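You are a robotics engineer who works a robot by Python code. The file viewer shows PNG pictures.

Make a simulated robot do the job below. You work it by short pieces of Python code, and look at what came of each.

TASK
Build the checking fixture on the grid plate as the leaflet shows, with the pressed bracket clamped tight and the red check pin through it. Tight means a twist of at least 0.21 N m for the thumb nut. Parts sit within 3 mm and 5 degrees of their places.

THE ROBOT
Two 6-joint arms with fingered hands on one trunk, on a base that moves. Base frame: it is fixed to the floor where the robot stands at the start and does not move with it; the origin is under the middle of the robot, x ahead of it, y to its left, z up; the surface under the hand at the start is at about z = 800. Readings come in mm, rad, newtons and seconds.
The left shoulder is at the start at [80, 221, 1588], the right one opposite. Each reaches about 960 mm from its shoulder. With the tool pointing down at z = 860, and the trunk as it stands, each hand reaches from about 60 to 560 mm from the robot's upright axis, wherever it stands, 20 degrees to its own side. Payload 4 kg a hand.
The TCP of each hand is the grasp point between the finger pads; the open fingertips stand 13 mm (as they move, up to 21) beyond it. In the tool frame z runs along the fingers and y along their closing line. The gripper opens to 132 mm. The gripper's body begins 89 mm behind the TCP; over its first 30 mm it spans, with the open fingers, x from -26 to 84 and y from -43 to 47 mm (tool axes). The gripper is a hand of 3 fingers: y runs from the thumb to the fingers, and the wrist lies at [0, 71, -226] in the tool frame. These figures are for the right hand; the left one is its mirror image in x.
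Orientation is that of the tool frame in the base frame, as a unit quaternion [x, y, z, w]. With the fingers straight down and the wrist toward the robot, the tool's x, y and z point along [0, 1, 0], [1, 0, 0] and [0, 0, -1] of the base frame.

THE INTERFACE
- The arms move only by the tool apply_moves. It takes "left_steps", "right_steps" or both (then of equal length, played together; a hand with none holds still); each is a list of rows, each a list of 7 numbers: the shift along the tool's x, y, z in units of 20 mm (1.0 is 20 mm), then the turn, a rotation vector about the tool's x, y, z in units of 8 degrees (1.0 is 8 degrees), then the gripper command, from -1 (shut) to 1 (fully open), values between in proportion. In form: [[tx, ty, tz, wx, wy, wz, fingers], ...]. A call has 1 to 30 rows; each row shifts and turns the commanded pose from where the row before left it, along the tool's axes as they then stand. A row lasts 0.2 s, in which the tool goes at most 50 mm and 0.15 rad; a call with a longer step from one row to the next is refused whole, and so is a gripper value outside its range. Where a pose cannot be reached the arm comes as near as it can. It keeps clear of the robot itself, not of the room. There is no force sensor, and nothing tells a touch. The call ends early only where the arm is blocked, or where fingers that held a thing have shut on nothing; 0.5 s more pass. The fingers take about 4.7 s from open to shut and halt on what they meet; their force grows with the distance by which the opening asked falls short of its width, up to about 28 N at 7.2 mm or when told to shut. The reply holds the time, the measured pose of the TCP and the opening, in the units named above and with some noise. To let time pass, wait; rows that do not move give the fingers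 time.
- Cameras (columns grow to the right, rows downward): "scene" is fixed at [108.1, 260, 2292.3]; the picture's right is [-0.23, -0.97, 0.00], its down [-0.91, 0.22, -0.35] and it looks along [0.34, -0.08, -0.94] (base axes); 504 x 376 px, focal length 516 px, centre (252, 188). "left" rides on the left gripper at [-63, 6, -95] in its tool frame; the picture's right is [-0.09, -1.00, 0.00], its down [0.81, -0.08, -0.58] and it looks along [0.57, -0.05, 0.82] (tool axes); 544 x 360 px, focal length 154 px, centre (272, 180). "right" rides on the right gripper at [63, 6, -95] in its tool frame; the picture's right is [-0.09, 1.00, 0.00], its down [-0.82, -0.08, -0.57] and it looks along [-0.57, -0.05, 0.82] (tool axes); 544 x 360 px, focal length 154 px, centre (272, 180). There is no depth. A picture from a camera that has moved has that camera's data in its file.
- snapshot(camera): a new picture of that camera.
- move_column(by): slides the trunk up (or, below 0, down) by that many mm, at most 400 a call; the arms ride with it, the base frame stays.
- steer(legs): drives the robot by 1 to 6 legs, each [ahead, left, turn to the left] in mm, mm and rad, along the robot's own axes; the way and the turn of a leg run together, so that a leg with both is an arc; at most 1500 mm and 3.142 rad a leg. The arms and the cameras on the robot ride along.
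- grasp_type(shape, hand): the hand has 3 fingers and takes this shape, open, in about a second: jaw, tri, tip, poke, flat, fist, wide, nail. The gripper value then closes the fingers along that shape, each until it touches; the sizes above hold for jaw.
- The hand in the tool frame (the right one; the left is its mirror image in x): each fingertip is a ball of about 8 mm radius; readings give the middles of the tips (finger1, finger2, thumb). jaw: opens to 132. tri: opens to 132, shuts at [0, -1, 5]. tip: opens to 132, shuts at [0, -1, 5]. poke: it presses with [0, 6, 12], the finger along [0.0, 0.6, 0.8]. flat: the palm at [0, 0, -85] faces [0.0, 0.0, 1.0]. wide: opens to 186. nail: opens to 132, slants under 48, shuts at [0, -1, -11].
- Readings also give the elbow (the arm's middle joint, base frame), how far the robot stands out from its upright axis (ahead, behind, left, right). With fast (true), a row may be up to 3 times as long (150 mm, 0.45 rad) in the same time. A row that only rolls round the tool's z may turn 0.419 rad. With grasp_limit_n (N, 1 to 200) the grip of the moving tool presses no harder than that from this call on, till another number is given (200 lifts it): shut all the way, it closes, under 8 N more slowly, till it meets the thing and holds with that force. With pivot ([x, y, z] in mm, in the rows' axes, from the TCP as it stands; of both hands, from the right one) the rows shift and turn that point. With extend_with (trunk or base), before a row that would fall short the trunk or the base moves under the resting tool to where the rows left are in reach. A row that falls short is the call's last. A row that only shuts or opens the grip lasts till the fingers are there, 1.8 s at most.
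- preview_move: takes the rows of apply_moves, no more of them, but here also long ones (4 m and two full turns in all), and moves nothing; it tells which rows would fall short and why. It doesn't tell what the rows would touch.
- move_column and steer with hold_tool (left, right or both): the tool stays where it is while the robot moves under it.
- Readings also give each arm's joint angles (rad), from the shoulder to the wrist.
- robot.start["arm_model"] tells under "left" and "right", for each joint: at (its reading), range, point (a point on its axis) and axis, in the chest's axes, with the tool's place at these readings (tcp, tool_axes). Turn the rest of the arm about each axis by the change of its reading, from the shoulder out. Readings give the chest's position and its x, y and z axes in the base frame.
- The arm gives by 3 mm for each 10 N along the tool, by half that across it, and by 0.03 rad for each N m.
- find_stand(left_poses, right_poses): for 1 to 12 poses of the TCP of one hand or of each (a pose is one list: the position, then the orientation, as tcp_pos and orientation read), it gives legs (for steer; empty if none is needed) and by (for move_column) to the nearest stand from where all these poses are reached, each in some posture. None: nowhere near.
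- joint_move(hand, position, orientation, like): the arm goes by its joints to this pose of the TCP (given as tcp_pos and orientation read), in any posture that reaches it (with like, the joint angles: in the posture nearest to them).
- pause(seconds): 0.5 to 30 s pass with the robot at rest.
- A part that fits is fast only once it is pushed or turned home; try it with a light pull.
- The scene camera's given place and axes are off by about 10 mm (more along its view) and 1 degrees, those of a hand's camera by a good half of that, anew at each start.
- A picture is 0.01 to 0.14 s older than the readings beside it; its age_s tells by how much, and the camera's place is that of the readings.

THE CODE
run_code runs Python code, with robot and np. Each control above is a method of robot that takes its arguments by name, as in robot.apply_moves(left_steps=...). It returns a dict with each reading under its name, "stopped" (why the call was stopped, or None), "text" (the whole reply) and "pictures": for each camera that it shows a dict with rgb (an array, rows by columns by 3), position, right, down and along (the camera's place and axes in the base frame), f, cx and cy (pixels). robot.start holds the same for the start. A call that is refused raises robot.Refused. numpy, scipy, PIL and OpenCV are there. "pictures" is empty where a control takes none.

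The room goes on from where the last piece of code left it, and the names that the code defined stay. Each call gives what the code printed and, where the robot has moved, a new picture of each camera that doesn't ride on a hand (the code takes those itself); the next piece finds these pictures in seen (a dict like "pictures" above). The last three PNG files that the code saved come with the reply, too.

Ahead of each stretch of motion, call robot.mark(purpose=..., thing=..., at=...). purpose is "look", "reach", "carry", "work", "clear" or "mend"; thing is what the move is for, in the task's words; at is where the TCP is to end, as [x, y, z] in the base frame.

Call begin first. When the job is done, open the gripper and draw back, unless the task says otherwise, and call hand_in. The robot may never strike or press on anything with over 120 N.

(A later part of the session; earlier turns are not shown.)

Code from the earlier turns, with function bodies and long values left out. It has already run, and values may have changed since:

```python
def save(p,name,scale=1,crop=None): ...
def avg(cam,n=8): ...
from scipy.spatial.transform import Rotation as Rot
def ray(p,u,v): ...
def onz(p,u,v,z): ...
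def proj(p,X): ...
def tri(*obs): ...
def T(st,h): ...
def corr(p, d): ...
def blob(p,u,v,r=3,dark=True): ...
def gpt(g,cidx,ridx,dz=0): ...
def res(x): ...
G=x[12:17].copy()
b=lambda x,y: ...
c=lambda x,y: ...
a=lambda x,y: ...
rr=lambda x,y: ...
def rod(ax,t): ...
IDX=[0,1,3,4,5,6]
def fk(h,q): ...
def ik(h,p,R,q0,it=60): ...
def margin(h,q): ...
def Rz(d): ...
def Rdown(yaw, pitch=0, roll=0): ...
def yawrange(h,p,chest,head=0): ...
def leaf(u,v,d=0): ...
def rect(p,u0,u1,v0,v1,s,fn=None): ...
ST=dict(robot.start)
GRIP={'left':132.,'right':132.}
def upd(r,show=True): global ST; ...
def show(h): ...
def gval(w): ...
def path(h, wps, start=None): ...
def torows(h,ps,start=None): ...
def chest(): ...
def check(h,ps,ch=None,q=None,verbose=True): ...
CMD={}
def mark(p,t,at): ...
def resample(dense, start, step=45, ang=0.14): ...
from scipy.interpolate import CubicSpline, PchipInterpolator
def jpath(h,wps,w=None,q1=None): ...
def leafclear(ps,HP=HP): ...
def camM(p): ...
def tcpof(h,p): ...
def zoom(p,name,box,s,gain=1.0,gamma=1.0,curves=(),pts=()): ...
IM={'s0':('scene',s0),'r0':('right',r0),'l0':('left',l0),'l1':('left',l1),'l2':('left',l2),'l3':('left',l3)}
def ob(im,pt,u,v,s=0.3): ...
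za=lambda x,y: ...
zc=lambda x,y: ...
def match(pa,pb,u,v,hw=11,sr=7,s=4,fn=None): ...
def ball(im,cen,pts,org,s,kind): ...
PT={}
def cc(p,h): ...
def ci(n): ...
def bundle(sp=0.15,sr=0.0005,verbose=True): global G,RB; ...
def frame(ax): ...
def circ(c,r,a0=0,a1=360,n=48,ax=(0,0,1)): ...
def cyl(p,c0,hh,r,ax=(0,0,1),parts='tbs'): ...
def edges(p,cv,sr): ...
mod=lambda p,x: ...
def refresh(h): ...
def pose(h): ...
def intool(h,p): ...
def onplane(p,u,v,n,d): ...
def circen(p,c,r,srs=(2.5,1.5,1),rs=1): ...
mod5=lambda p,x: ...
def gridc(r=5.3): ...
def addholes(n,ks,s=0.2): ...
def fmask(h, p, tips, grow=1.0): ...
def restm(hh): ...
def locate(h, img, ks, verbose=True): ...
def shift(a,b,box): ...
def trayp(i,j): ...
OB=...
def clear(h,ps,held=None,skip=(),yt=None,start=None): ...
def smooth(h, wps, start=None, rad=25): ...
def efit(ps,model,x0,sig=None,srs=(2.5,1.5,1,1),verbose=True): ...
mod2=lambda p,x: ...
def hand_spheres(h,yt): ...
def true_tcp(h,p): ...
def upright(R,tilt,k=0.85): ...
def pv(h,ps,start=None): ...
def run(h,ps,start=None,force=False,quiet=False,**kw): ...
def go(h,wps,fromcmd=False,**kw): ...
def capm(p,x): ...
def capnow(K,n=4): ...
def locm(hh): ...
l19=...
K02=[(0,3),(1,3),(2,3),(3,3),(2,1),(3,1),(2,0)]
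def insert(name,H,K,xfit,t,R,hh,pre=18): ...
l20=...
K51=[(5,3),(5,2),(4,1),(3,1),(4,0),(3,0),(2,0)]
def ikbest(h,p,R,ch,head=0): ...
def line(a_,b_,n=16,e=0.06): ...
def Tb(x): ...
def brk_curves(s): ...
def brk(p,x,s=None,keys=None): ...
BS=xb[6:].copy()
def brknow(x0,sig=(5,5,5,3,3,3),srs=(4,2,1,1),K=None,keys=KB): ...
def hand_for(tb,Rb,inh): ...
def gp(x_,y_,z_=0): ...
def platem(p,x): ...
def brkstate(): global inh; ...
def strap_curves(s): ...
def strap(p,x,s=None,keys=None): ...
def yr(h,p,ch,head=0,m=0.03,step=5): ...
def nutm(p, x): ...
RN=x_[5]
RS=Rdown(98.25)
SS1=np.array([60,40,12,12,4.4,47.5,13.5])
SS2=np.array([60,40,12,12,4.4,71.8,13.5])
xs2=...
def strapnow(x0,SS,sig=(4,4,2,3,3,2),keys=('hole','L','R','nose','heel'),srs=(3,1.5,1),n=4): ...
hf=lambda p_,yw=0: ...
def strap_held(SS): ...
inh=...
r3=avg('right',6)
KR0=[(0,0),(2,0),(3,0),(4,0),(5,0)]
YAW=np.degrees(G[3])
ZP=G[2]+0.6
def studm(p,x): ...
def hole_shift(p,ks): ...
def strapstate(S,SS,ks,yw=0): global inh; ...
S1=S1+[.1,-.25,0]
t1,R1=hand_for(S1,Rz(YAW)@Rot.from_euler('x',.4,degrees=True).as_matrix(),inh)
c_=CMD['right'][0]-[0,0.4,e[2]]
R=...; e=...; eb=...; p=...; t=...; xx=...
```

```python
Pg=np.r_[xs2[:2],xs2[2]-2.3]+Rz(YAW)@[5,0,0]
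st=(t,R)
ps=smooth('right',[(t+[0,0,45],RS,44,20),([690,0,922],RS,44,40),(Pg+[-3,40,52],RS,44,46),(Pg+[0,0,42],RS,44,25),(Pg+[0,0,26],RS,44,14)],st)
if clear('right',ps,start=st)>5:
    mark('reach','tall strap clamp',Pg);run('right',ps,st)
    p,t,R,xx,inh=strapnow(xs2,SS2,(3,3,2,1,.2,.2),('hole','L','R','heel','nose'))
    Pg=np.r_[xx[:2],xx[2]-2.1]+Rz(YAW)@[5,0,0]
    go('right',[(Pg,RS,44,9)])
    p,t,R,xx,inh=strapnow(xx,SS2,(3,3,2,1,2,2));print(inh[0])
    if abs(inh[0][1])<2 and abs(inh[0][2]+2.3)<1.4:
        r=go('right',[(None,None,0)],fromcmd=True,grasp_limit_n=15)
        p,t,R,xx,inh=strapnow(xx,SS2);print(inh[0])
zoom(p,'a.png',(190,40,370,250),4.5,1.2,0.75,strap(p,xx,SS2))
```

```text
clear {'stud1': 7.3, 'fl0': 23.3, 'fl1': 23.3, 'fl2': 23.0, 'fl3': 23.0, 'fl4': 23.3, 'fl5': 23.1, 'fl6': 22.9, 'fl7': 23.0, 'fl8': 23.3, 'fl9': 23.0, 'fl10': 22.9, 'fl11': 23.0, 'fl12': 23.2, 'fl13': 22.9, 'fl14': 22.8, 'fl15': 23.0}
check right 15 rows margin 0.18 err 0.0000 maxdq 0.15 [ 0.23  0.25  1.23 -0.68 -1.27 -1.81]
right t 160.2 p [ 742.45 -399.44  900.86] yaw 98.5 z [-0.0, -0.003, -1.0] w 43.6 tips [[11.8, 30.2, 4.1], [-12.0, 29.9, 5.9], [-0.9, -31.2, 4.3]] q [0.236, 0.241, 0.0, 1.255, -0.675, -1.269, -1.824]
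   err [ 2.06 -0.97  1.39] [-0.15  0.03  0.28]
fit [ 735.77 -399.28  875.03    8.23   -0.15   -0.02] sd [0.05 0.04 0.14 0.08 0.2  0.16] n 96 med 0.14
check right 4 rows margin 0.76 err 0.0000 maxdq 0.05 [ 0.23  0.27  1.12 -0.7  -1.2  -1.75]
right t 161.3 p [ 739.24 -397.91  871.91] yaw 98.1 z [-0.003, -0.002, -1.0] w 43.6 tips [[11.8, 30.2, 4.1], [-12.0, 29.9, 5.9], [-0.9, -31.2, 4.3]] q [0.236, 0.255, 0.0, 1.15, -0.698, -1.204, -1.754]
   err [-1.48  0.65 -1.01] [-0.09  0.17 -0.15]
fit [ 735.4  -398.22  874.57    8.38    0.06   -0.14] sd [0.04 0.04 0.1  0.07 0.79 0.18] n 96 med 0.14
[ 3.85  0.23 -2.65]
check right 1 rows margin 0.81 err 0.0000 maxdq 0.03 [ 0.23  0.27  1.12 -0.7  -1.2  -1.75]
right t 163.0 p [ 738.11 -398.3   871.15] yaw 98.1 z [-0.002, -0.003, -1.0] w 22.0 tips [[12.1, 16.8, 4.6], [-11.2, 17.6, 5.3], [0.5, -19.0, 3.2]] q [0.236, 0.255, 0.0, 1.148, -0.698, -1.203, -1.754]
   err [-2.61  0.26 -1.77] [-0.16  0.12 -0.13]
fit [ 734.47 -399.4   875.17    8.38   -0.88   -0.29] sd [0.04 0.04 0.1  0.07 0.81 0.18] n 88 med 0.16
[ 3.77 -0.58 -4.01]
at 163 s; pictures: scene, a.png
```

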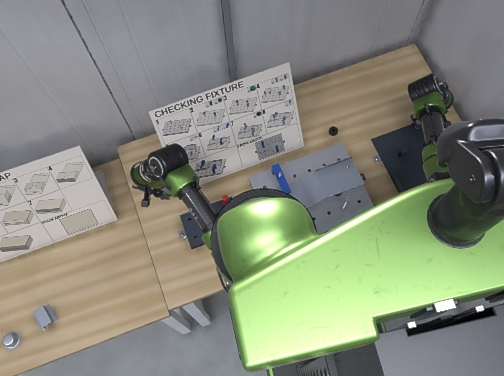

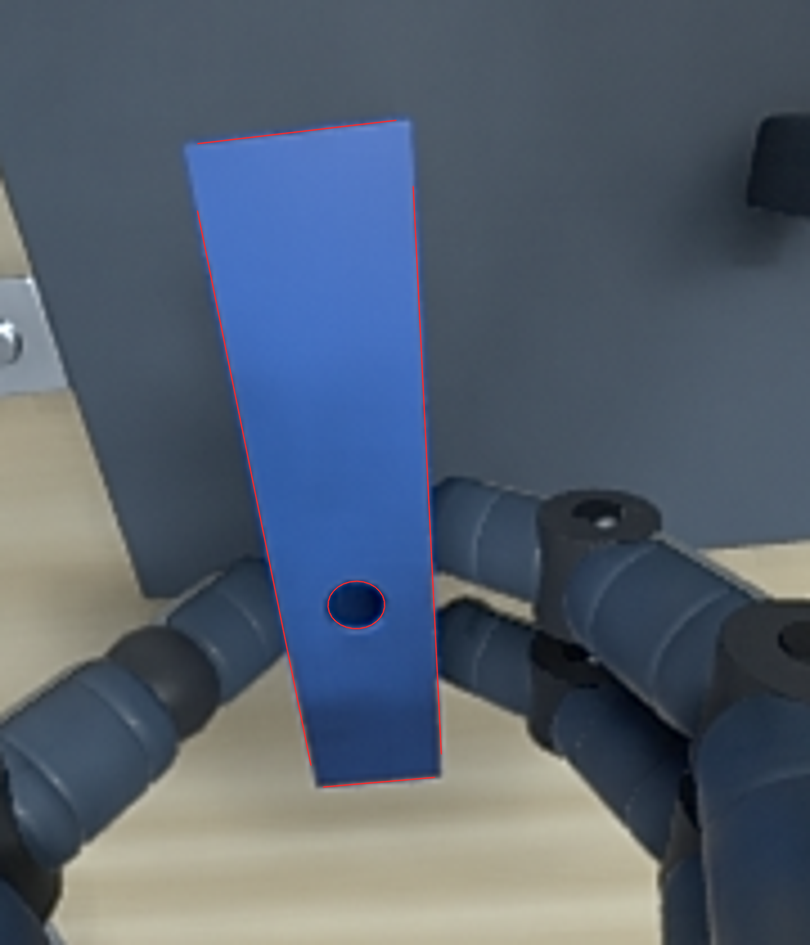

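```python
def jpath(h,wps,w=None,start=None,step=45):
    c0,C=chest();p0,R0=start or pose(h);q,_=ik(h,C.T@(p0-c0),C.T@R0,np.array(ST[h+'_joint angles'])[IDX]);Q=[q]
    for p2,R2 in wps:
        q,n=ik(h,C.T@(np.array(p2)-c0),C.T@R2,q,200); assert n<1e-3,(n,q,p2);Q.append(q)
    Q=np.array(Q);s=np.r_[0,np.cumsum(np.linalg.norm(np.diff(Q,axis=0),axis=1)**0.7)]
    f=PchipInterpolator(s/s[-1],Q)
    w=GRIP[h] if w is None else w;d=[]
    for s in np.linspace(0,1,900)[1:]:
        t,R,_,_=fk(h,f(s)); d.append((c0+C@t,C@R,w))
    d[-1]=(np.array(p2,float),R2,w)
    return resample(d,(p0,R0),step)
inh1=inh;S2=np.r_[gpt(G,4,3)[:2]+[.15,0],ZP+71.7]
hf=lambda p_:hand_for(p_,Rz(YAW+180),inh)
ps0=path('right',[(t+[0,0,10],R,0,10),(t+[0,0,30],R,0,20)])
ps=ps0+jpath('right',[([722,-385,948],Rdown(85,3)),([615,-275,955],Rdown(0,16)),(hf(S2+[6,-40,56])[0],Rdown(-70,2)),hf(S2+[0,0,50])],start=ps0[-1][:2],step=35)
ps+=path('right',[(*hf(S2+[0,0,39]),0,6)],ps[-1][:2])
OB['post2']=(686,-406,800,865,12);OB['blk']=(612,-455,800,843,45)
for i,y_ in enumerate(np.linspace(-25,-140,9)): OB['ne%d'%i]=(*gp(-35,y_)[:2],878,882,10)
print(np.array([p_ for p_,_,_ in ps]).round(0).tolist());check('right',ps)
if clear('right',ps[2:],strap_held(SS2),yt=18,start=ps[1][:2])>4.5 and pv('right',ps):
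    mark('carry','tall strap clamp',hf(S2)[0]);run('right',ps)
    p,t,R,xx,inh=strapnow(inh,SS2,n=6);print(inh[0]-inh1[0],np.degrees(Rot.from_matrix(inh[1]@inh1[1].T).as_rotvec()),xx[:3]-S2)
    XB=np.r_[gp(0,0.5,36.2),YAW,0,0]
    zoom(p,'a.png',(0,0,544,360),3,1.1,0.8,strap(p,xx,SS2)+gridc()+brk({},XB,BS)+cyl(p,gpt(G,4,3),90.5,4))
```

```text
Traceback (most recent call last):
  File "code78", line 16, in <module>
    ps=ps0+jpath('right',[([722,-385,948],Rdown(85,3)),([615,-275,955],Rdown(0,16)),(hf(S2+[6,-40,56])[0],Rdown(-70,2)),hf(S2+[0,0,50])],start=ps0[-1][:2],step=35)
           ~~~~~^^^^^^^^^^^^^^^^^^^^^^^^^^^^^^^^^^^^^^^^^^^^^^^^^^^^^^^^^^^^^^^^^^^^^^^^^^^^^^^^^^^^^^^^^^^^^^^^^^^^^^^^^^^^^^^^^^^^^^^^^^^^^^^^^^^^^^^^^^^^^^^^^^^
  File "code78", line 5, in jpath
    q,n=ik(h,C.T@(np.array(p2)-c0),C.T@R2,q,200); assert n<1e-3,(n,q,p2);Q.append(q)
                                                         ^^^^^^
AssertionError: (np.float64(0.20097384234818125), array([ 0.15, -0.09,  1.84, -0.07, -2.01, -0.18]), [615, -275, 955])
at 163 s; pictures: none, as the robot has not moved
```

```python
c0,C=chest()
for z_ in (895,920,950):
    o=[]
    for x_ in (660,700,740,780,820):
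        for pt_ in range(0,40,2):
            q_,n_=ik('right',C.T@(np.array([x_,-310,z_])-c0),C.T@Rdown(-10,pt_),[.2,.3,1.2,0,-1.9,0])
            if n_<1e-3 and margin('right',q_)>0.05: break
        o.append((x_,pt_))
    print(z_,o)
```

```text
895 [(660, 18), (700, 16), (740, 12), (780, 2), (820, 10)]
920 [(660, 22), (700, 22), (740, 20), (780, 14), (820, 6)]
950 [(660, 28), (700, 26), (740, 26), (780, 22), (820, 2)]
at 163 s; pictures: none, as the robot has not moved
```

```python
ps=ps0+jpath('right',[([738,-385,922],Rdown(80,4)),([715,-300,928],Rdown(-5,25)),([600,-200,946],Rdown(-62,9)),(hf(S2+[5,-30,54])[0],Rdown(-78,1)),hf(S2+[0,0,49])],start=ps0[-1][:2],step=38)
ps+=path('right',[(*hf(S2+[0,0,39]),0,6)],ps[-1][:2])
print(np.array([p_ for p_,_,_ in ps]).round(0).tolist());check('right',ps)
if clear('right',ps[2:],strap_held(SS2),yt=18,start=ps[1][:2])>4.5 and pv('right',ps):
    mark('carry','tall strap clamp',hf(S2)[0]);run('right',ps)
    p,t,R,xx,inh=strapnow(inh,SS2,n=6);print(inh[0]-inh1[0],np.degrees(Rot.from_matrix(inh[1]@inh1[1].T).as_rotvec()),xx[:3]-S2)
    XB=np.r_[gp(0,0.5,36.2),YAW,0,0]
    zoom(p,'a.png',(0,0,544,360),3,1.1,0.8,strap(p,xx,SS2)+gridc()+brk({},XB,BS)+cyl(p,gpt(G,4,3),90.5,4))
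```

```text
[[738.0, -398.0, 881.0], [738.0, -398.0, 901.0], [738.0, -395.0, 913.0], [738.0, -388.0, 921.0], [738.0, -380.0, 922.0], [738.0, -370.0, 922.0], [738.0, -360.0, 921.0], [738.0, -351.0, 921.0], [738.0, -343.0, 921.0], [737.0, -335.0, 922.0], [736.0, -328.0, 922.0], [733.0, -321.0, 923.0], [729.0, -315.0, 924.0], [724.0, -309.0, 926.0], [719.0, -304.0, 927.0], [713.0, -298.0, 929.0], [706.0, -292.0, 931.0], [698.0, -284.0, 933.0], [687.0, -274.0, 935.0], [674.0, -263.0, 938.0], [659.0, -248.0, 940.0], [639.0, -231.0, 943.0], [614.0, -210.0, 945.0], [585.0, -186.0, 946.0], [564.0, -157.0, 946.0], [547.0, -124.0, 944.0], [540.0, -89.0, 938.0], [540.0, -89.0, 933.0], [540.0, -89.0, 928.0]]
check right 29 rows margin 0.06 err 0.0001 maxdq 0.18 [-0.24 -0.27  1.89  0.68 -1.54  1.67]
clear {'stud2': 6.7}
every row is in reach
check right 29 rows margin 0.06 err 0.0001 maxdq 0.18 [-0.24 -0.27  1.89  0.68 -1.54  1.67]
right t 169.2 p [541.99 -86.28 929.67] yaw -82.1 z [0.004, -0.013, -1.0] w 22.0 tips [[12.1, 16.8, 4.6], [-11.2, 17.6, 5.3], [0.5, -19.0, 3.2]] q [-0.237, -0.278, 0.0, 1.902, 0.681, -1.546, 1.679]
   err [1.8  2.78 1.94] [-0.09  0.28 -0.11]
fit [ 545.65  -85.26  934.14 -172.06   -1.87   -0.  ] sd [0.04 0.04 0.11 0.07 0.84 0.19] n 88 med 0.15
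[ 0.01  0.13 -0.46] [1.91 0.28 0.22] [ 1.84  2.65 41.39]
at 169 s; pictures: scene, a.png
```

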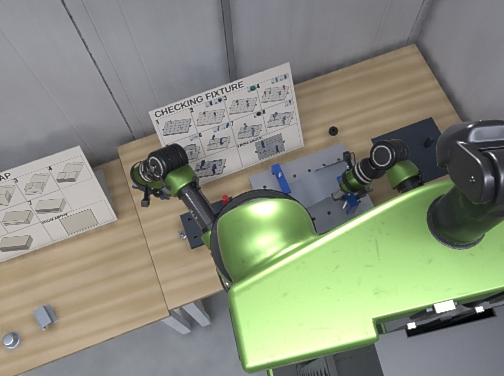

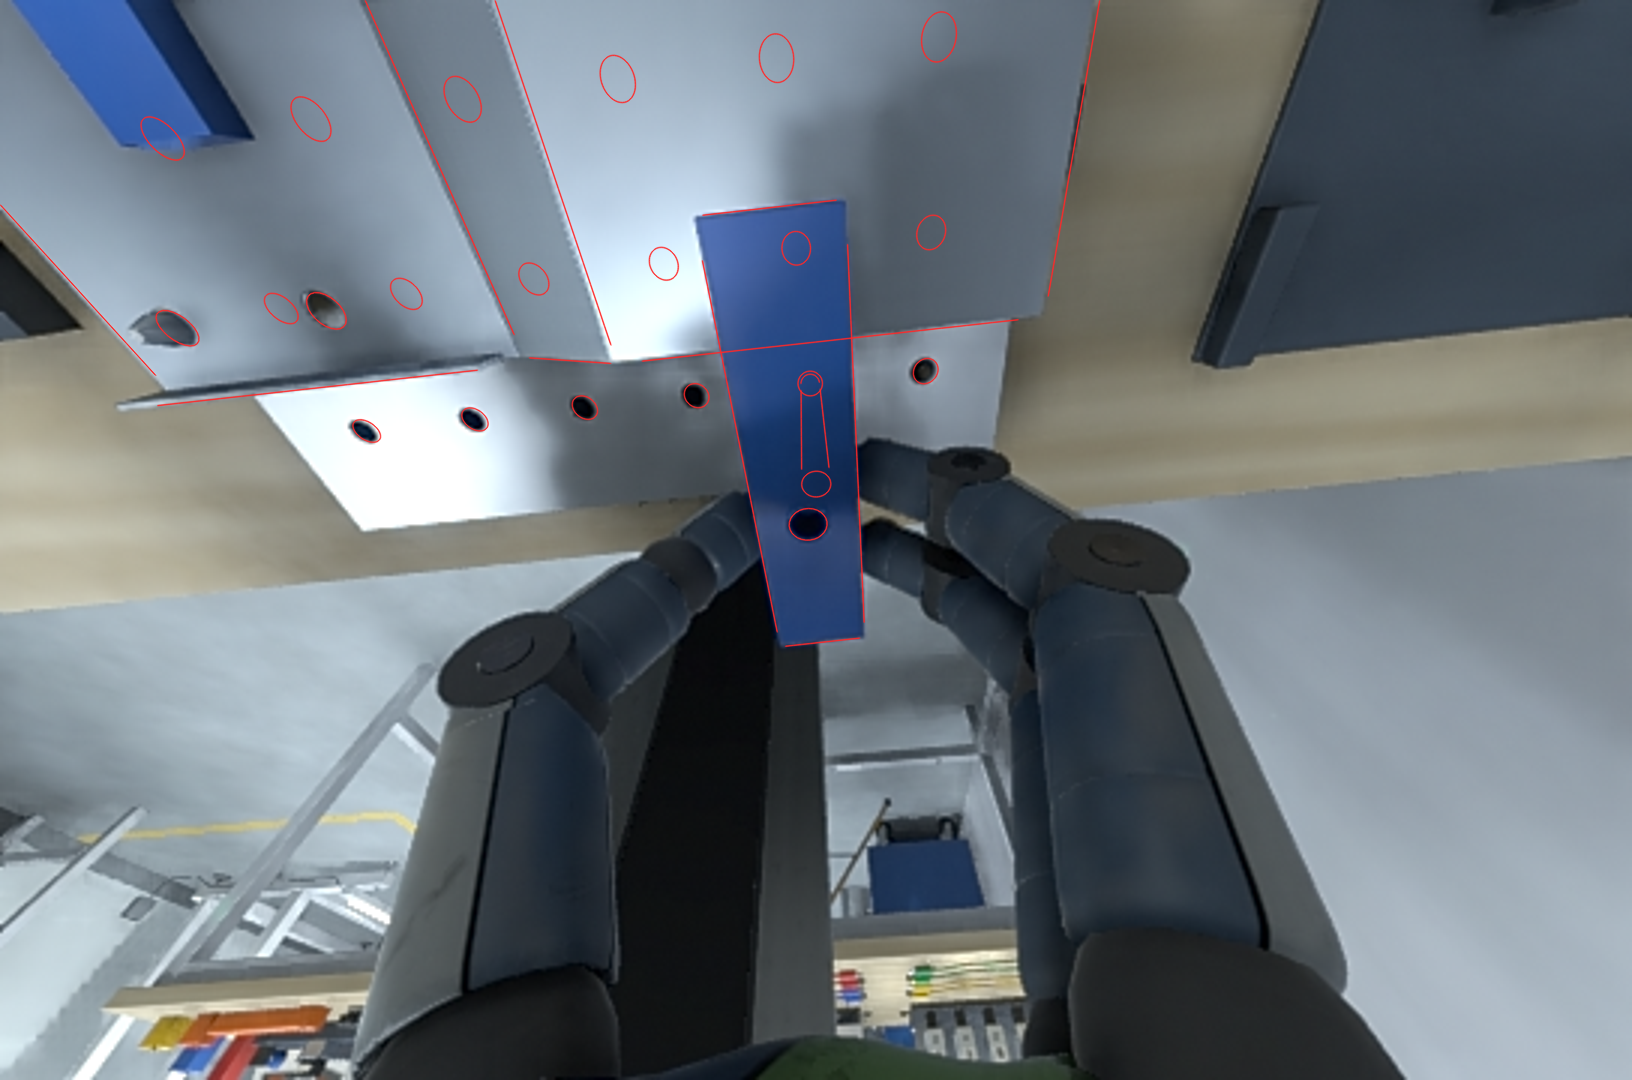

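```python
KR3=[(5,3),(3,3),(2,3),(1,3)]
p,t,R,xx,e,eb=strapstate(S2,SS2,KR3)
mark('work','tall strap clamp',hf(S2)[0])
CMD['right']=(t,R)
t1,R1=hand_for(S2,Rz(YAW+180)@Rot.from_euler('x',-.4,degrees=True).as_matrix(),inh)
go('right',[(t1+[0,0,37],R1,0,4),(t1+[0,0,34],R1,0,3)],fromcmd=True,quiet=True)
p,t,R,xx,e,eb=strapstate(S2,SS2,KR3)
if np.hypot(*eb[:2])>0.8:
    go('right',[(CMD['right'][0]-[eb[0],eb[1],e[2]-32.5],R1,0,3)],fromcmd=True,quiet=True)
    p,t,R,xx,e,eb=strapstate(S2,SS2,KR3)
if np.hypot(*eb[:2])<1.0:
    go('right',[(CMD['right'][0]-[eb[0]*.7,eb[1]*.7,e[2]-26],R1,0,2.5)],fromcmd=True,quiet=True)
    p,t,R,xx,e,eb=strapstate(S2,SS2,KR3)
    if e[2]<28:
        c_=CMD['right'][0]-[e[0]*.5,e[1]*.5,e[2]]
        go('right',[(c_+[0,0,4],R1,0,4.5),(c_+[0,0,-1.5],R1,0,2.8)],fromcmd=True,quiet=True)
        p,t,R,xx,e,eb=strapstate(S2,SS2,KR3)
        if e[2]<2:
            mark('clear','tall strap clamp',c_+[0,0,60])
            go('right',[(None,None,46)],fromcmd=True,quiet=True)
            p,t,R,xx,e,eb=strapstate(S2,SS2,KR3);print(ST['right_width'])
zoom(p,'a.png',(0,0,544,360),2.5,1.1,0.8,strap(p,xx,SS2))
```

```text
fit [ 545.65  -85.26  934.11 -172.06   -2.16   -0.03] sd [0.04 0.04 0.11 0.07 0.84 0.19] n 87 med 0.15
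  shift [ 0.12 -1.22 -0.15] top [ 1.97  1.42 41.21] bottom [1.9  1.87] act-cmd [1.92 1.55 1.79]
fit [ 543.42  -88.18  926.26 -171.5    -0.57    0.06] sd [0.04 0.04 0.12 0.07 0.86 0.2 ] n 88 med 0.15
  shift [0.64 0.06 0.96] top [ 0.26 -0.21 34.47] bottom [ 0.25 -0.09] act-cmd [ 0.26 -0.19  0.55]
fit [ 542.85  -88.13  917.92 -171.36    0.12   -0.58] sd [0.04 0.04 0.1  0.07 0.89 0.19] n 87 med 0.14
  shift [1.27 0.11 0.8 ] top [ 0.31 -0.11 25.97] bottom [ 0.19 -0.16] act-cmd [ 0.47 -0.3   0.93]
fit [ 542.15  -86.9   891.35 -171.45    0.42   -0.07] sd [0.04 0.04 0.11 0.06 0.87 0.19] n 84 med 0.15
  shift [ 1.28 -1.22  0.94] top [-0.38 -0.21 -0.46] bottom [-0.38 -0.3 ] act-cmd [-0.08 -0.43  1.56]
fit [ 543.63  -88.5   891.73 -170.88   -2.62   -0.5 ] sd [0.04 0.04 0.11 0.06 0.89 0.19] n 89 med 0.15
  shift [-0.03 -0.09  0.26] top [-0.21 -0.69 -0.77] bottom [-0.4  -0.16] act-cmd [-0.19  0.2  -0.11]
44.9
at 174 s; pictures: scene, a.png
```

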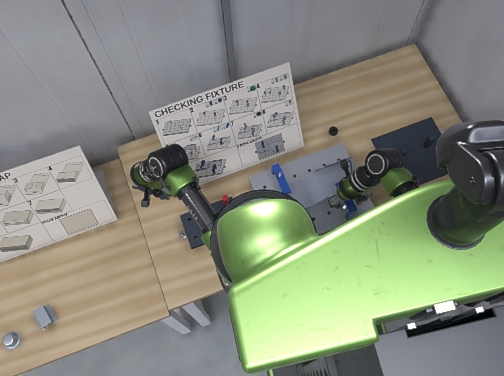

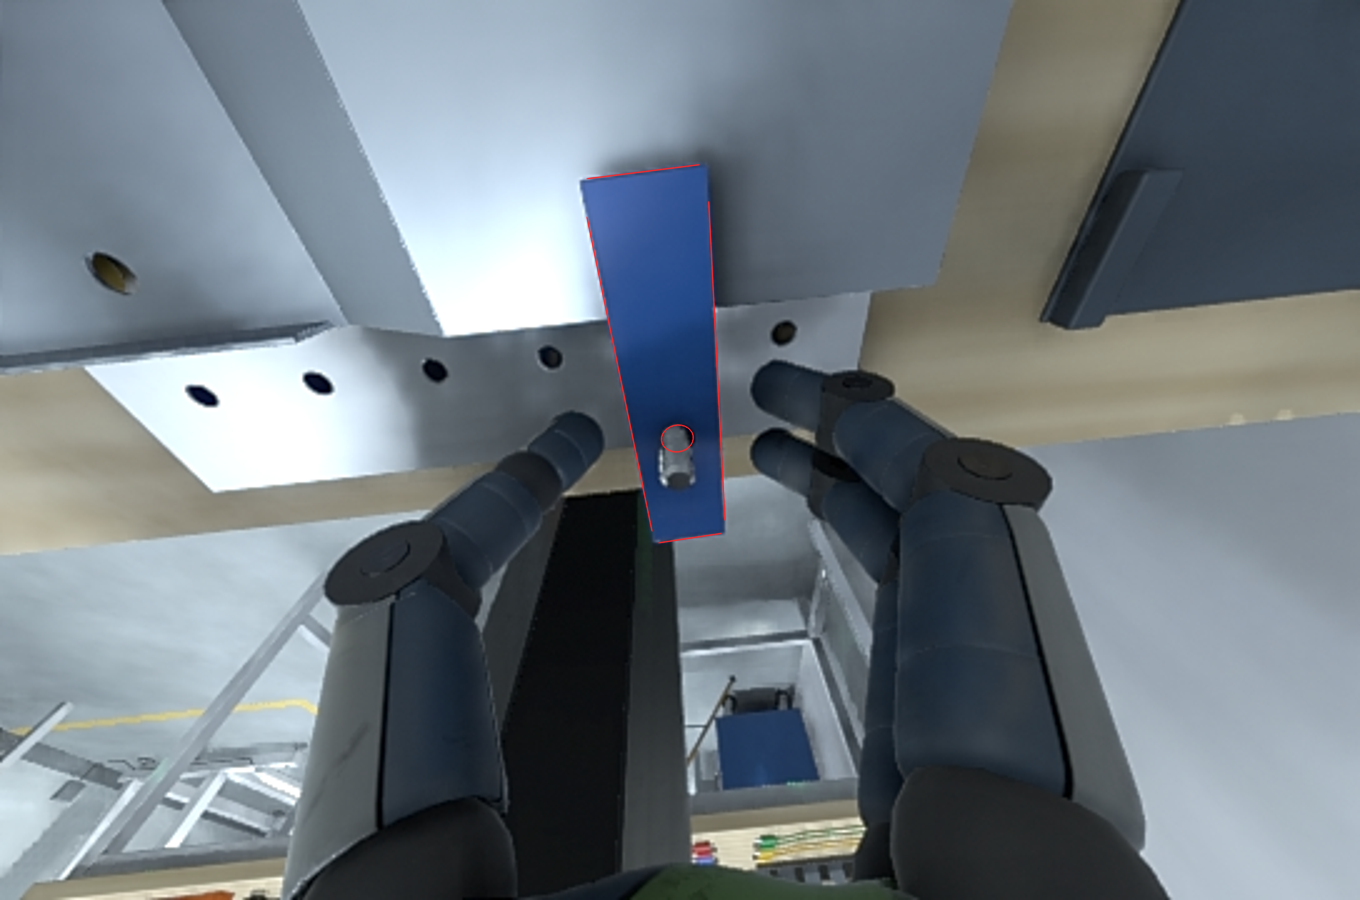

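```python
st=(t,R);Rg=Rdown(150);print(PT['nutR'])
Pg=np.r_[PT['nutR'][:2],816.6]-1.2*Rg[:,1]
for i,x_ in enumerate(np.linspace(-103,-27,6)): OB['s2_%d'%i]=(*gp(x_,-75)[:2],880,893,14);OB['s1_%d'%i]=(*gp(-x_,75)[:2],856,869,14)
ps0=path('right',[(t+[0,0,16],R,46,16),(t+[0,0,42],R,46,26)],st)
ps=ps0+jpath('right',[([600,-110,950],Rdown(-60,6)),([700,-150,945],Rdown(10,27)),([770,-150,915],Rdown(90,4)),(Pg+[-2,-3,50],Rdown(143)),(Pg+[0,0,26],Rg)],w=46,start=ps0[-1][:2])
check('right',ps)
if clear('right',ps[2:],start=ps[1][:2])>5 and pv('right',ps,st):
    mark('reach','thumb nut',Pg);run('right',ps,st)
    r4=avg('right',6);p=cc(r4,'right');x_=efit([p],nutm,[*PT['nutR'][:2],816.6,0,0,RN],[5,5,1,.1,.1,.08],srs=(4,2,1,1));zoom(p,'a.png',(0,0,544,360),2.5,1.1,0.8,nutm(p,x_))
```

```text
[ 803.99 -129.41  816.86]
check right 32 rows margin 0.08 err 0.0001 maxdq 0.16 [-0.27  0.38  0.87 -0.66 -0.84 -2.  ]
clear {'stud2': 17.1, 'fl15': 23.5}
every row is in reach
check right 32 rows margin 0.08 err 0.0001 maxdq 0.16 [-0.27  0.38  0.87 -0.66 -0.84 -2.  ]
right t 181.7 p [ 805.06 -129.98  842.73] yaw 149.9 z [0.001, -0.002, -1.0] w 45.6 tips [[12.0, 31.0, 5.4], [-11.6, 30.6, 4.7], [0.1, -32.5, 4.1]] q [-0.265, 0.353, 0.0, 0.918, -0.658, -0.853, -2.012]
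   err [0.03 0.03 0.13] [-0.1  -0.04 -0.11]
fit [ 803.44 -129.53  815.9    -0.      0.     15.03] sd [0.17 0.24 0.56 0.1  0.1  0.07] n 63 med 0.13
at 182 s; pictures: scene, a.png
```

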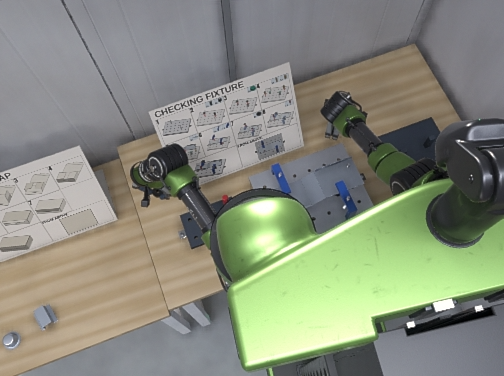

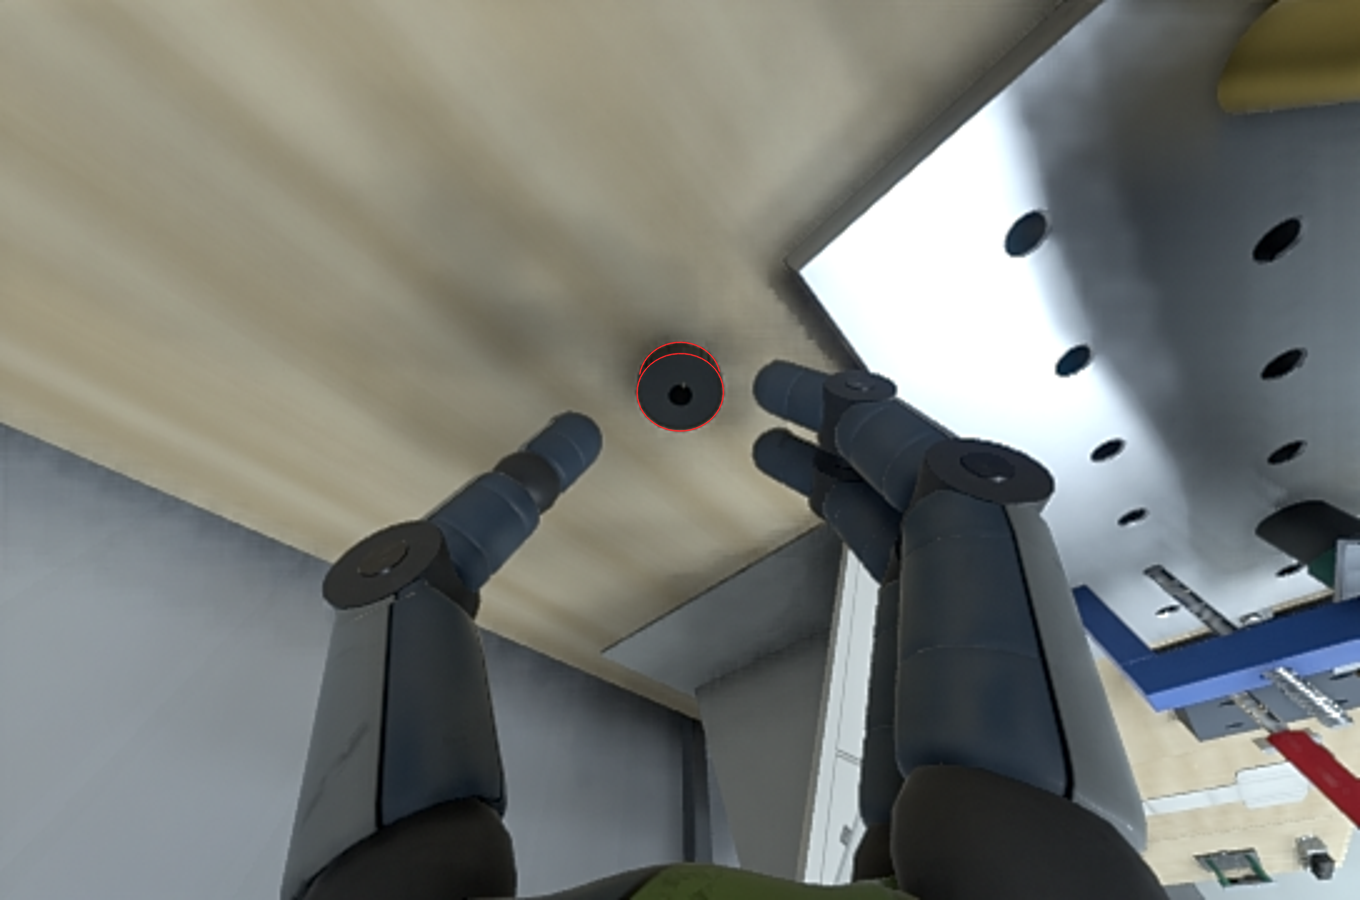

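```python
def nutnow(h,tn,sig=(4,4,1,4,4,.05),n=5):
    im_=avg(h,n);p=cc(im_,h);p['mask']=fmask(h,im_,ST[h+'_fingertips']);t,R=tcpof(h,im_)
    xn=efit([p],nutm,np.r_[t+R@tn,0,0,RN],sig,srs=(3,1.5,1));return p,t,R,xn,R.T@(xn[:3]-t)
Pg=np.r_[803.6,-129.6,816.0]-1.2*Rg[:,1]
go('right',[(Pg,Rg,42,9),(None,None,0)],grasp_limit_n=15)
p,t,R,xn,tnR=nutnow('right',np.array([0,1.2,-.5]));print(tnR)
if np.hypot(*xn[3:5])<6 and ST['right_width']>20:
    N1=np.r_[S1[:2]+[0,.2],ZP+66.5+16.2]  # nut top when its boss meets the stud tip
    Rw=Rdown(195);tg=N1-Rw@tnR
    ps=smooth('right',[(Pg+[0,0,22],Rg,0,9),(Pg+[-15,0,80],Rg,0,30),([735,-80,925],Rdown(160),0,35),(tg+[5,-25,36],Rdown(190),0,40),(tg+[0,0,26],Rw,0,22),(tg+[0,0,10],Rw,0,9)],CMD['right'])
    if clear('right',ps,np.array([[0,1,8,14]]),yt=19)>4.5:
        mark('carry','thumb nut',tg);run('right',ps,CMD['right'])
        p,t,R,xn,tnR=nutnow('right',tnR);print(tnR,xn[:3]-N1)
zoom(p,'a.png',(0,0,544,360),3,1.1,0.8,nutm(p,xn)+gridc()+cyl(p,gpt(G,1,0,48),19,4))
```

```text
check right 4 rows margin 0.67 err 0.0000 maxdq 0.08 [-0.26  0.43  0.71 -0.74 -0.74 -1.9 ]
right t 184.4 p [ 805.2  -129.91  816.24] yaw 149.8 z [0.002, 0.005, -1.0] w 23.5 tips [[12.5, 17.9, 5.2], [-12.0, 18.1, 5.0], [0.3, -18.9, 3.4]] q [-0.262, 0.401, 0.0, 0.756, -0.721, -0.759, -1.913]
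   err [0.56 0.29 0.24] [ 0.28 -0.14 -0.2 ]
fit [ 804.01 -128.76  816.7    -1.9     1.7    15.04] sd [0.16 0.22 0.44 1.31 0.75 0.05] n 48 med 0.12
[-0.4   1.61 -0.46]
clear {'stud1': 1.3, 's1_0': 24.6, 's1_1': 22.3, 's1_2': 22.3, 's1_3': 22.5}
at 184 s; pictures: scene, a.png
```

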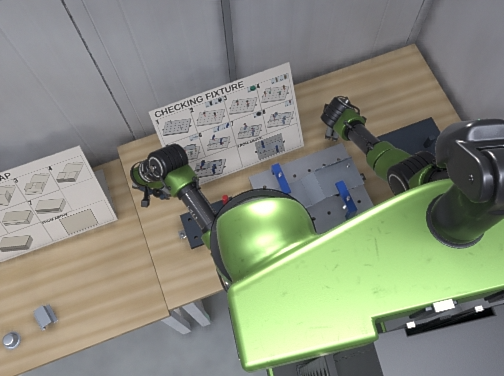

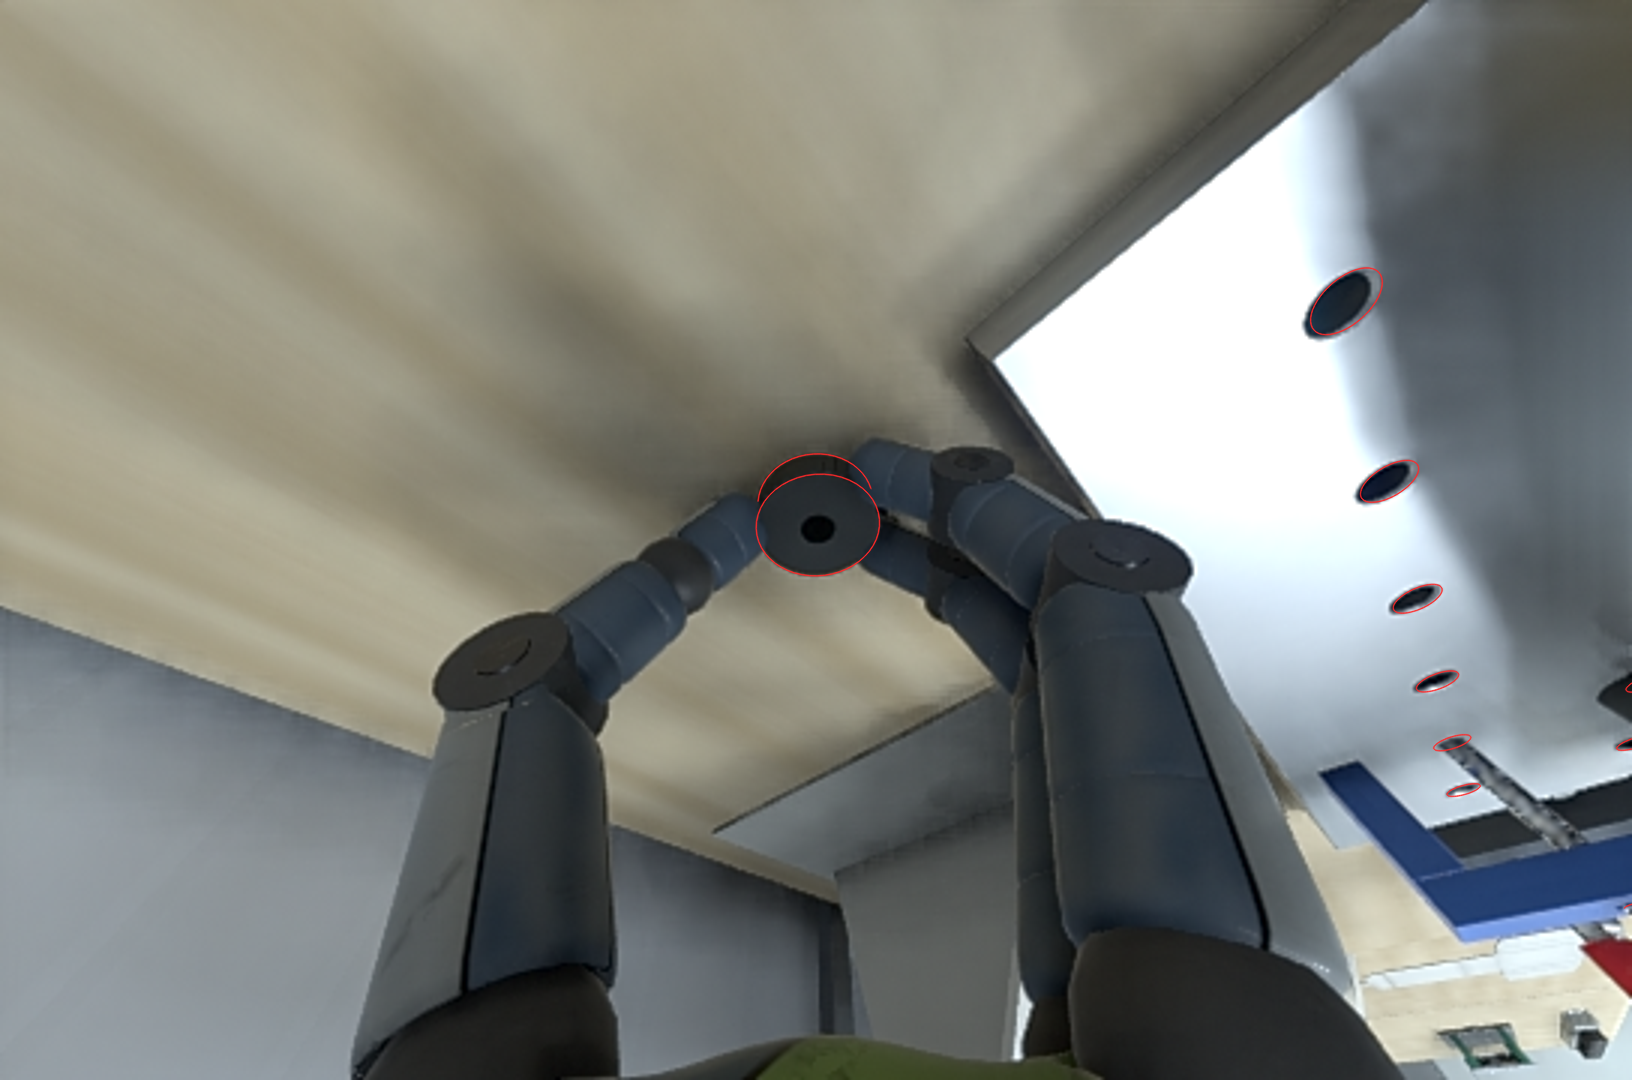

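```python
mark('carry','thumb nut',tg);run('right',ps,CMD['right'])
p,t,R,xn,tnR=nutnow('right',tnR);print(tnR,xn[:3]-N1)
XS1=np.r_[S1+[0,.3,0],8.5,0,0]
zoom(p,'a.png',(0,0,544,360),3,1.1,0.8,nutm(p,xn)+gridc()+cyl(p,gpt(G,1,0,48),19,4)+strap({},XS1,SS1,['L','R','nose','heel']))
```

```text
check right 14 rows margin 0.42 err 0.0001 maxdq 0.17 [-0.72  0.15  1.41 -0.36 -0.94 -2.57]
right t 187.7 p [672.04  80.57 913.17] yaw -165.1 z [0.002, 0.001, -1.0] w 23.5 tips [[12.5, 17.9, 5.2], [-12.0, 18.1, 5.0], [0.3, -18.9, 3.4]] q [-0.719, 0.134, 0.0, 1.431, -0.361, -0.948, -2.562]
   err [-0.28 -1.5  -0.12] [ 0.08 -0.13 -0.12]
fit [670.54  80.48 913.65  -2.01  -0.46  15.05] sd [0.1  0.24 0.39 0.77 0.57 0.05] n 49 med 0.12
[-0.3   1.47 -0.49] [-0.11 -1.56  9.9 ]
at 188 s; pictures: scene, a.png
```

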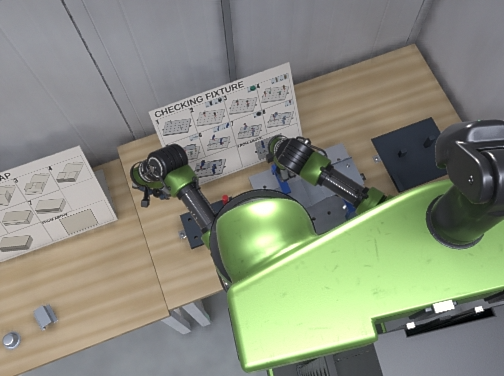

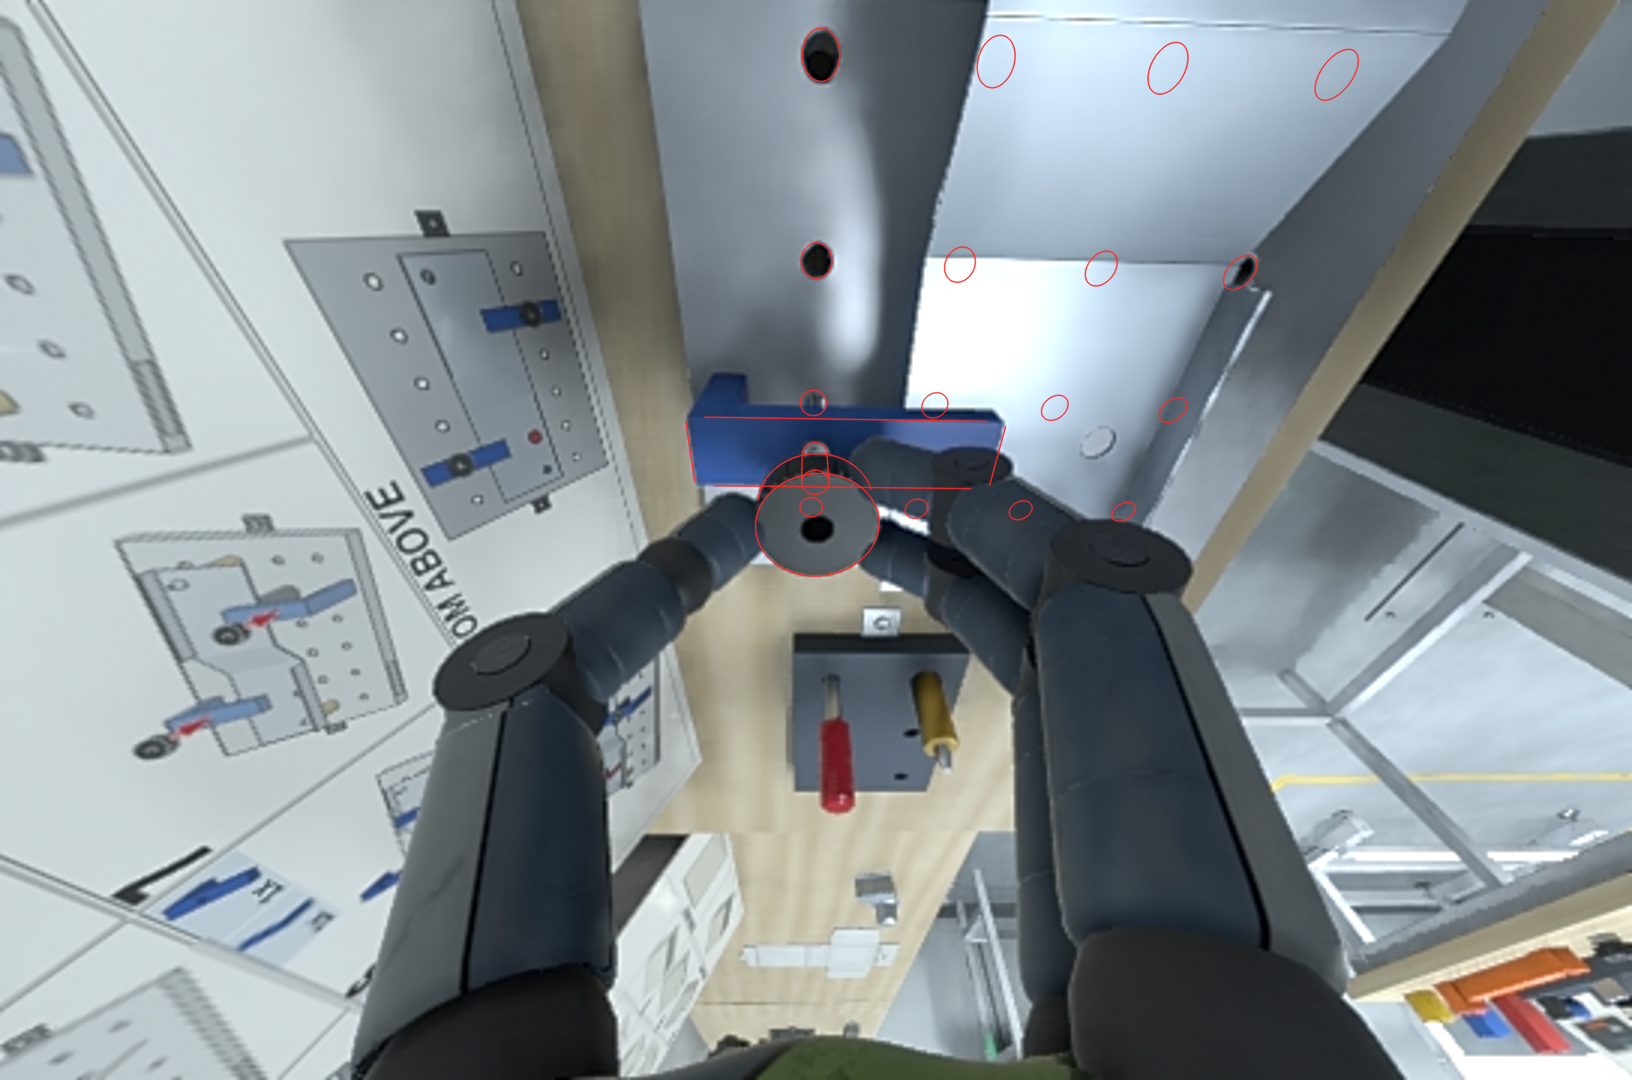

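```python
def scene_shift(p,ks,XS,SS,keys=('L','R','nose','heel')):
    def m(p,x):
        return [circ(gpt(G,*k)+x[:3],5.25,n=28) for k in ks]+[c__+x[:3] for c__ in strap({},XS+[0,0,0,x[3],0,0],SS,keys)]
    M=p['mask'].copy();M[150:]=True
    return efit([dict(p,mask=M)],m,[0,0,0,0],[.8,.8,.7,3],srs=(2.5,1.2,1),verbose=False)
def nutstate(h,N,ks,XS,SS,tn):
    p,t,R,xn,tn2=nutnow(h,tn);s=scene_shift(p,ks,XS,SS);sh=s[:3];t=t-sh
    e=t+R@tn-N;print('  shift',-sh,'strap yaw %.1f'%(XS[3]+s[3]),'nominal',e,'seen',xn[:3]-sh-N,'act-cmd',t-CMD[h][0],ST[h+'_width']);return p,t,R,e,xn
tnR=np.array([-.3,1.5,-.5])
p,t,R,e,xn=nutstate('right',N1,[(2,0),(3,0)],XS1,SS1,tnR)
Rn=upright(R,[-2,0],0.6);tb_=np.array([0,0,16.2]);c_=N1-Rn@tnR
mark('work','thumb nut',c_-[0,0,19]);CMD['right']=(t,R)
go('right',[(c_+[0,0,2.5],Rn,0,4)],fromcmd=True,quiet=True)
p,t,R,e,xn=nutstate('right',N1,[(2,0),(3,0)],XS1,SS1,tnR)
if np.hypot(*e[:2])<1.3:
    c_=CMD['right'][0]-e*[.8,.8,1]
    go('right',[(c_+[0,0,1],Rn,0,2),(c_+[0,0,-4],Rn,0,2)],fromcmd=True,quiet=True)
    p,t,R,e,xn=nutstate('right',N1,[(2,0),(3,0)],XS1,SS1,tnR)
zoom(p,'a.png',(215,110,345,210),9,1.3,0.7,nutm(p,xn))
```

```text
fit [670.62  80.4  913.68  -1.14  -0.76  15.05] sd [0.11 0.25 0.4  0.91 0.6  0.05] n 47 med 0.13
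  shift [ 0.15 -0.25  0.97] strap yaw 8.5 nominal [ 0.   -1.81 10.88] seen [ 0.11 -1.88 10.9 ] act-cmd [-0.13 -1.75  0.85] 23.5
fit [670.41  83.27 905.08  -2.18  -3.41  15.03] sd [0.11 0.24 0.39 0.81 0.68 0.05] n 51 med 0.12
  shift [ 0.63 -0.98  1.22] strap yaw 8.3 nominal [0.02 0.06 3.34] seen [0.38 0.26 2.55] act-cmd [0.03 0.06 0.85] 23.3
fit [671.28  82.75 898.94   0.28   2.21  15.05] sd [0.11 0.29 0.45 0.71 0.6  0.05] n 51 med 0.13
  shift [-0.34 -0.94  1.3 ] strap yaw 8.3 nominal [-0.56 -0.35 -3.96] seen [ 0.29 -0.22 -3.51] act-cmd [-0.54 -0.3   0.89] 23.3
at 190 s; pictures: scene, a.png
```

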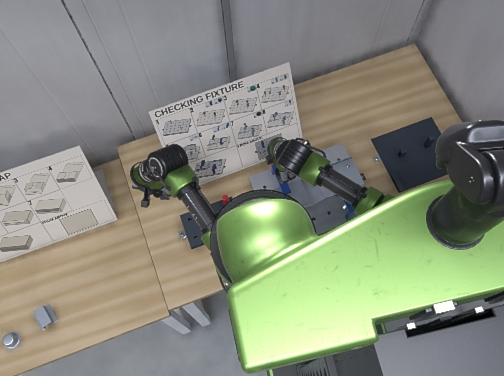

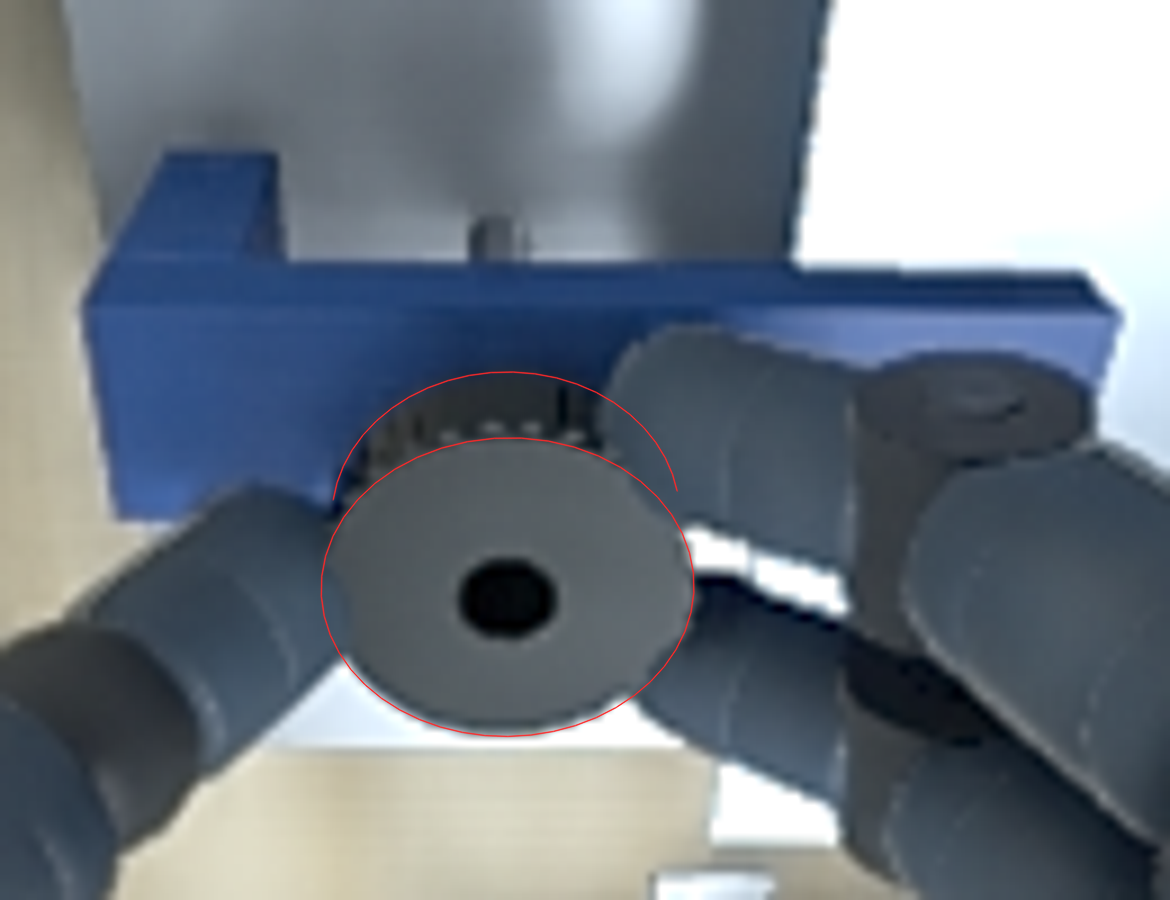

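```python
for dz in (-8,-12,-16,-19.5):
    go('right',[(c_+[0.2,0.2,dz],Rn,0,2)],fromcmd=True,quiet=True)
    p,t,R,e,xn=nutstate('right',N1,[(2,0),(3,0)],XS1,SS1,tnR)
    if e[2]-dz>1.2: break
print(dz)
zoom(p,'a.png',(215,110,345,210),9,1.3,0.7,nutm(p,xn))
l27=cc(avg('left',6),'left');zoom(l27,'b.png',(20,160,130,240),12,1.3,0.7)
```

```text
fit [672.06  81.8  894.89  -0.77   2.18  15.05] sd [0.11 0.28 0.44 0.75 0.61 0.05] n 50 med 0.11
  shift [-1.31  0.3   1.15] strap yaw 8.4 nominal [-0.47 -0.04 -8.1 ] seen [ 0.1   0.07 -7.71] act-cmd [-0.65 -0.2   0.75] 23.3
fit [670.73  81.28 891.34  -2.55  -2.13  15.05] sd [0.11 0.28 0.43 0.93 0.66 0.05] n 45 med 0.11
  shift [-0.43  0.46  1.38] strap yaw 8.3 nominal [ -0.56   0.1  -10.9 ] seen [ -0.35  -0.29 -11.04] act-cmd [-0.74 -0.05  1.94] 23.2
fit [670.89  82.03 888.8   -3.29  -1.79  15.05] sd [0.12 0.3  0.46 0.89 0.68 0.05] n 45 med 0.15
  shift [-1.2  -0.81  0.63] strap yaw 8.3 nominal [ -0.59  -0.13 -14.63] seen [ -0.97  -0.81 -14.32] act-cmd [-0.77 -0.29  2.21] 23.0
-16
at 192 s; pictures: scene, a.png, b.png
```

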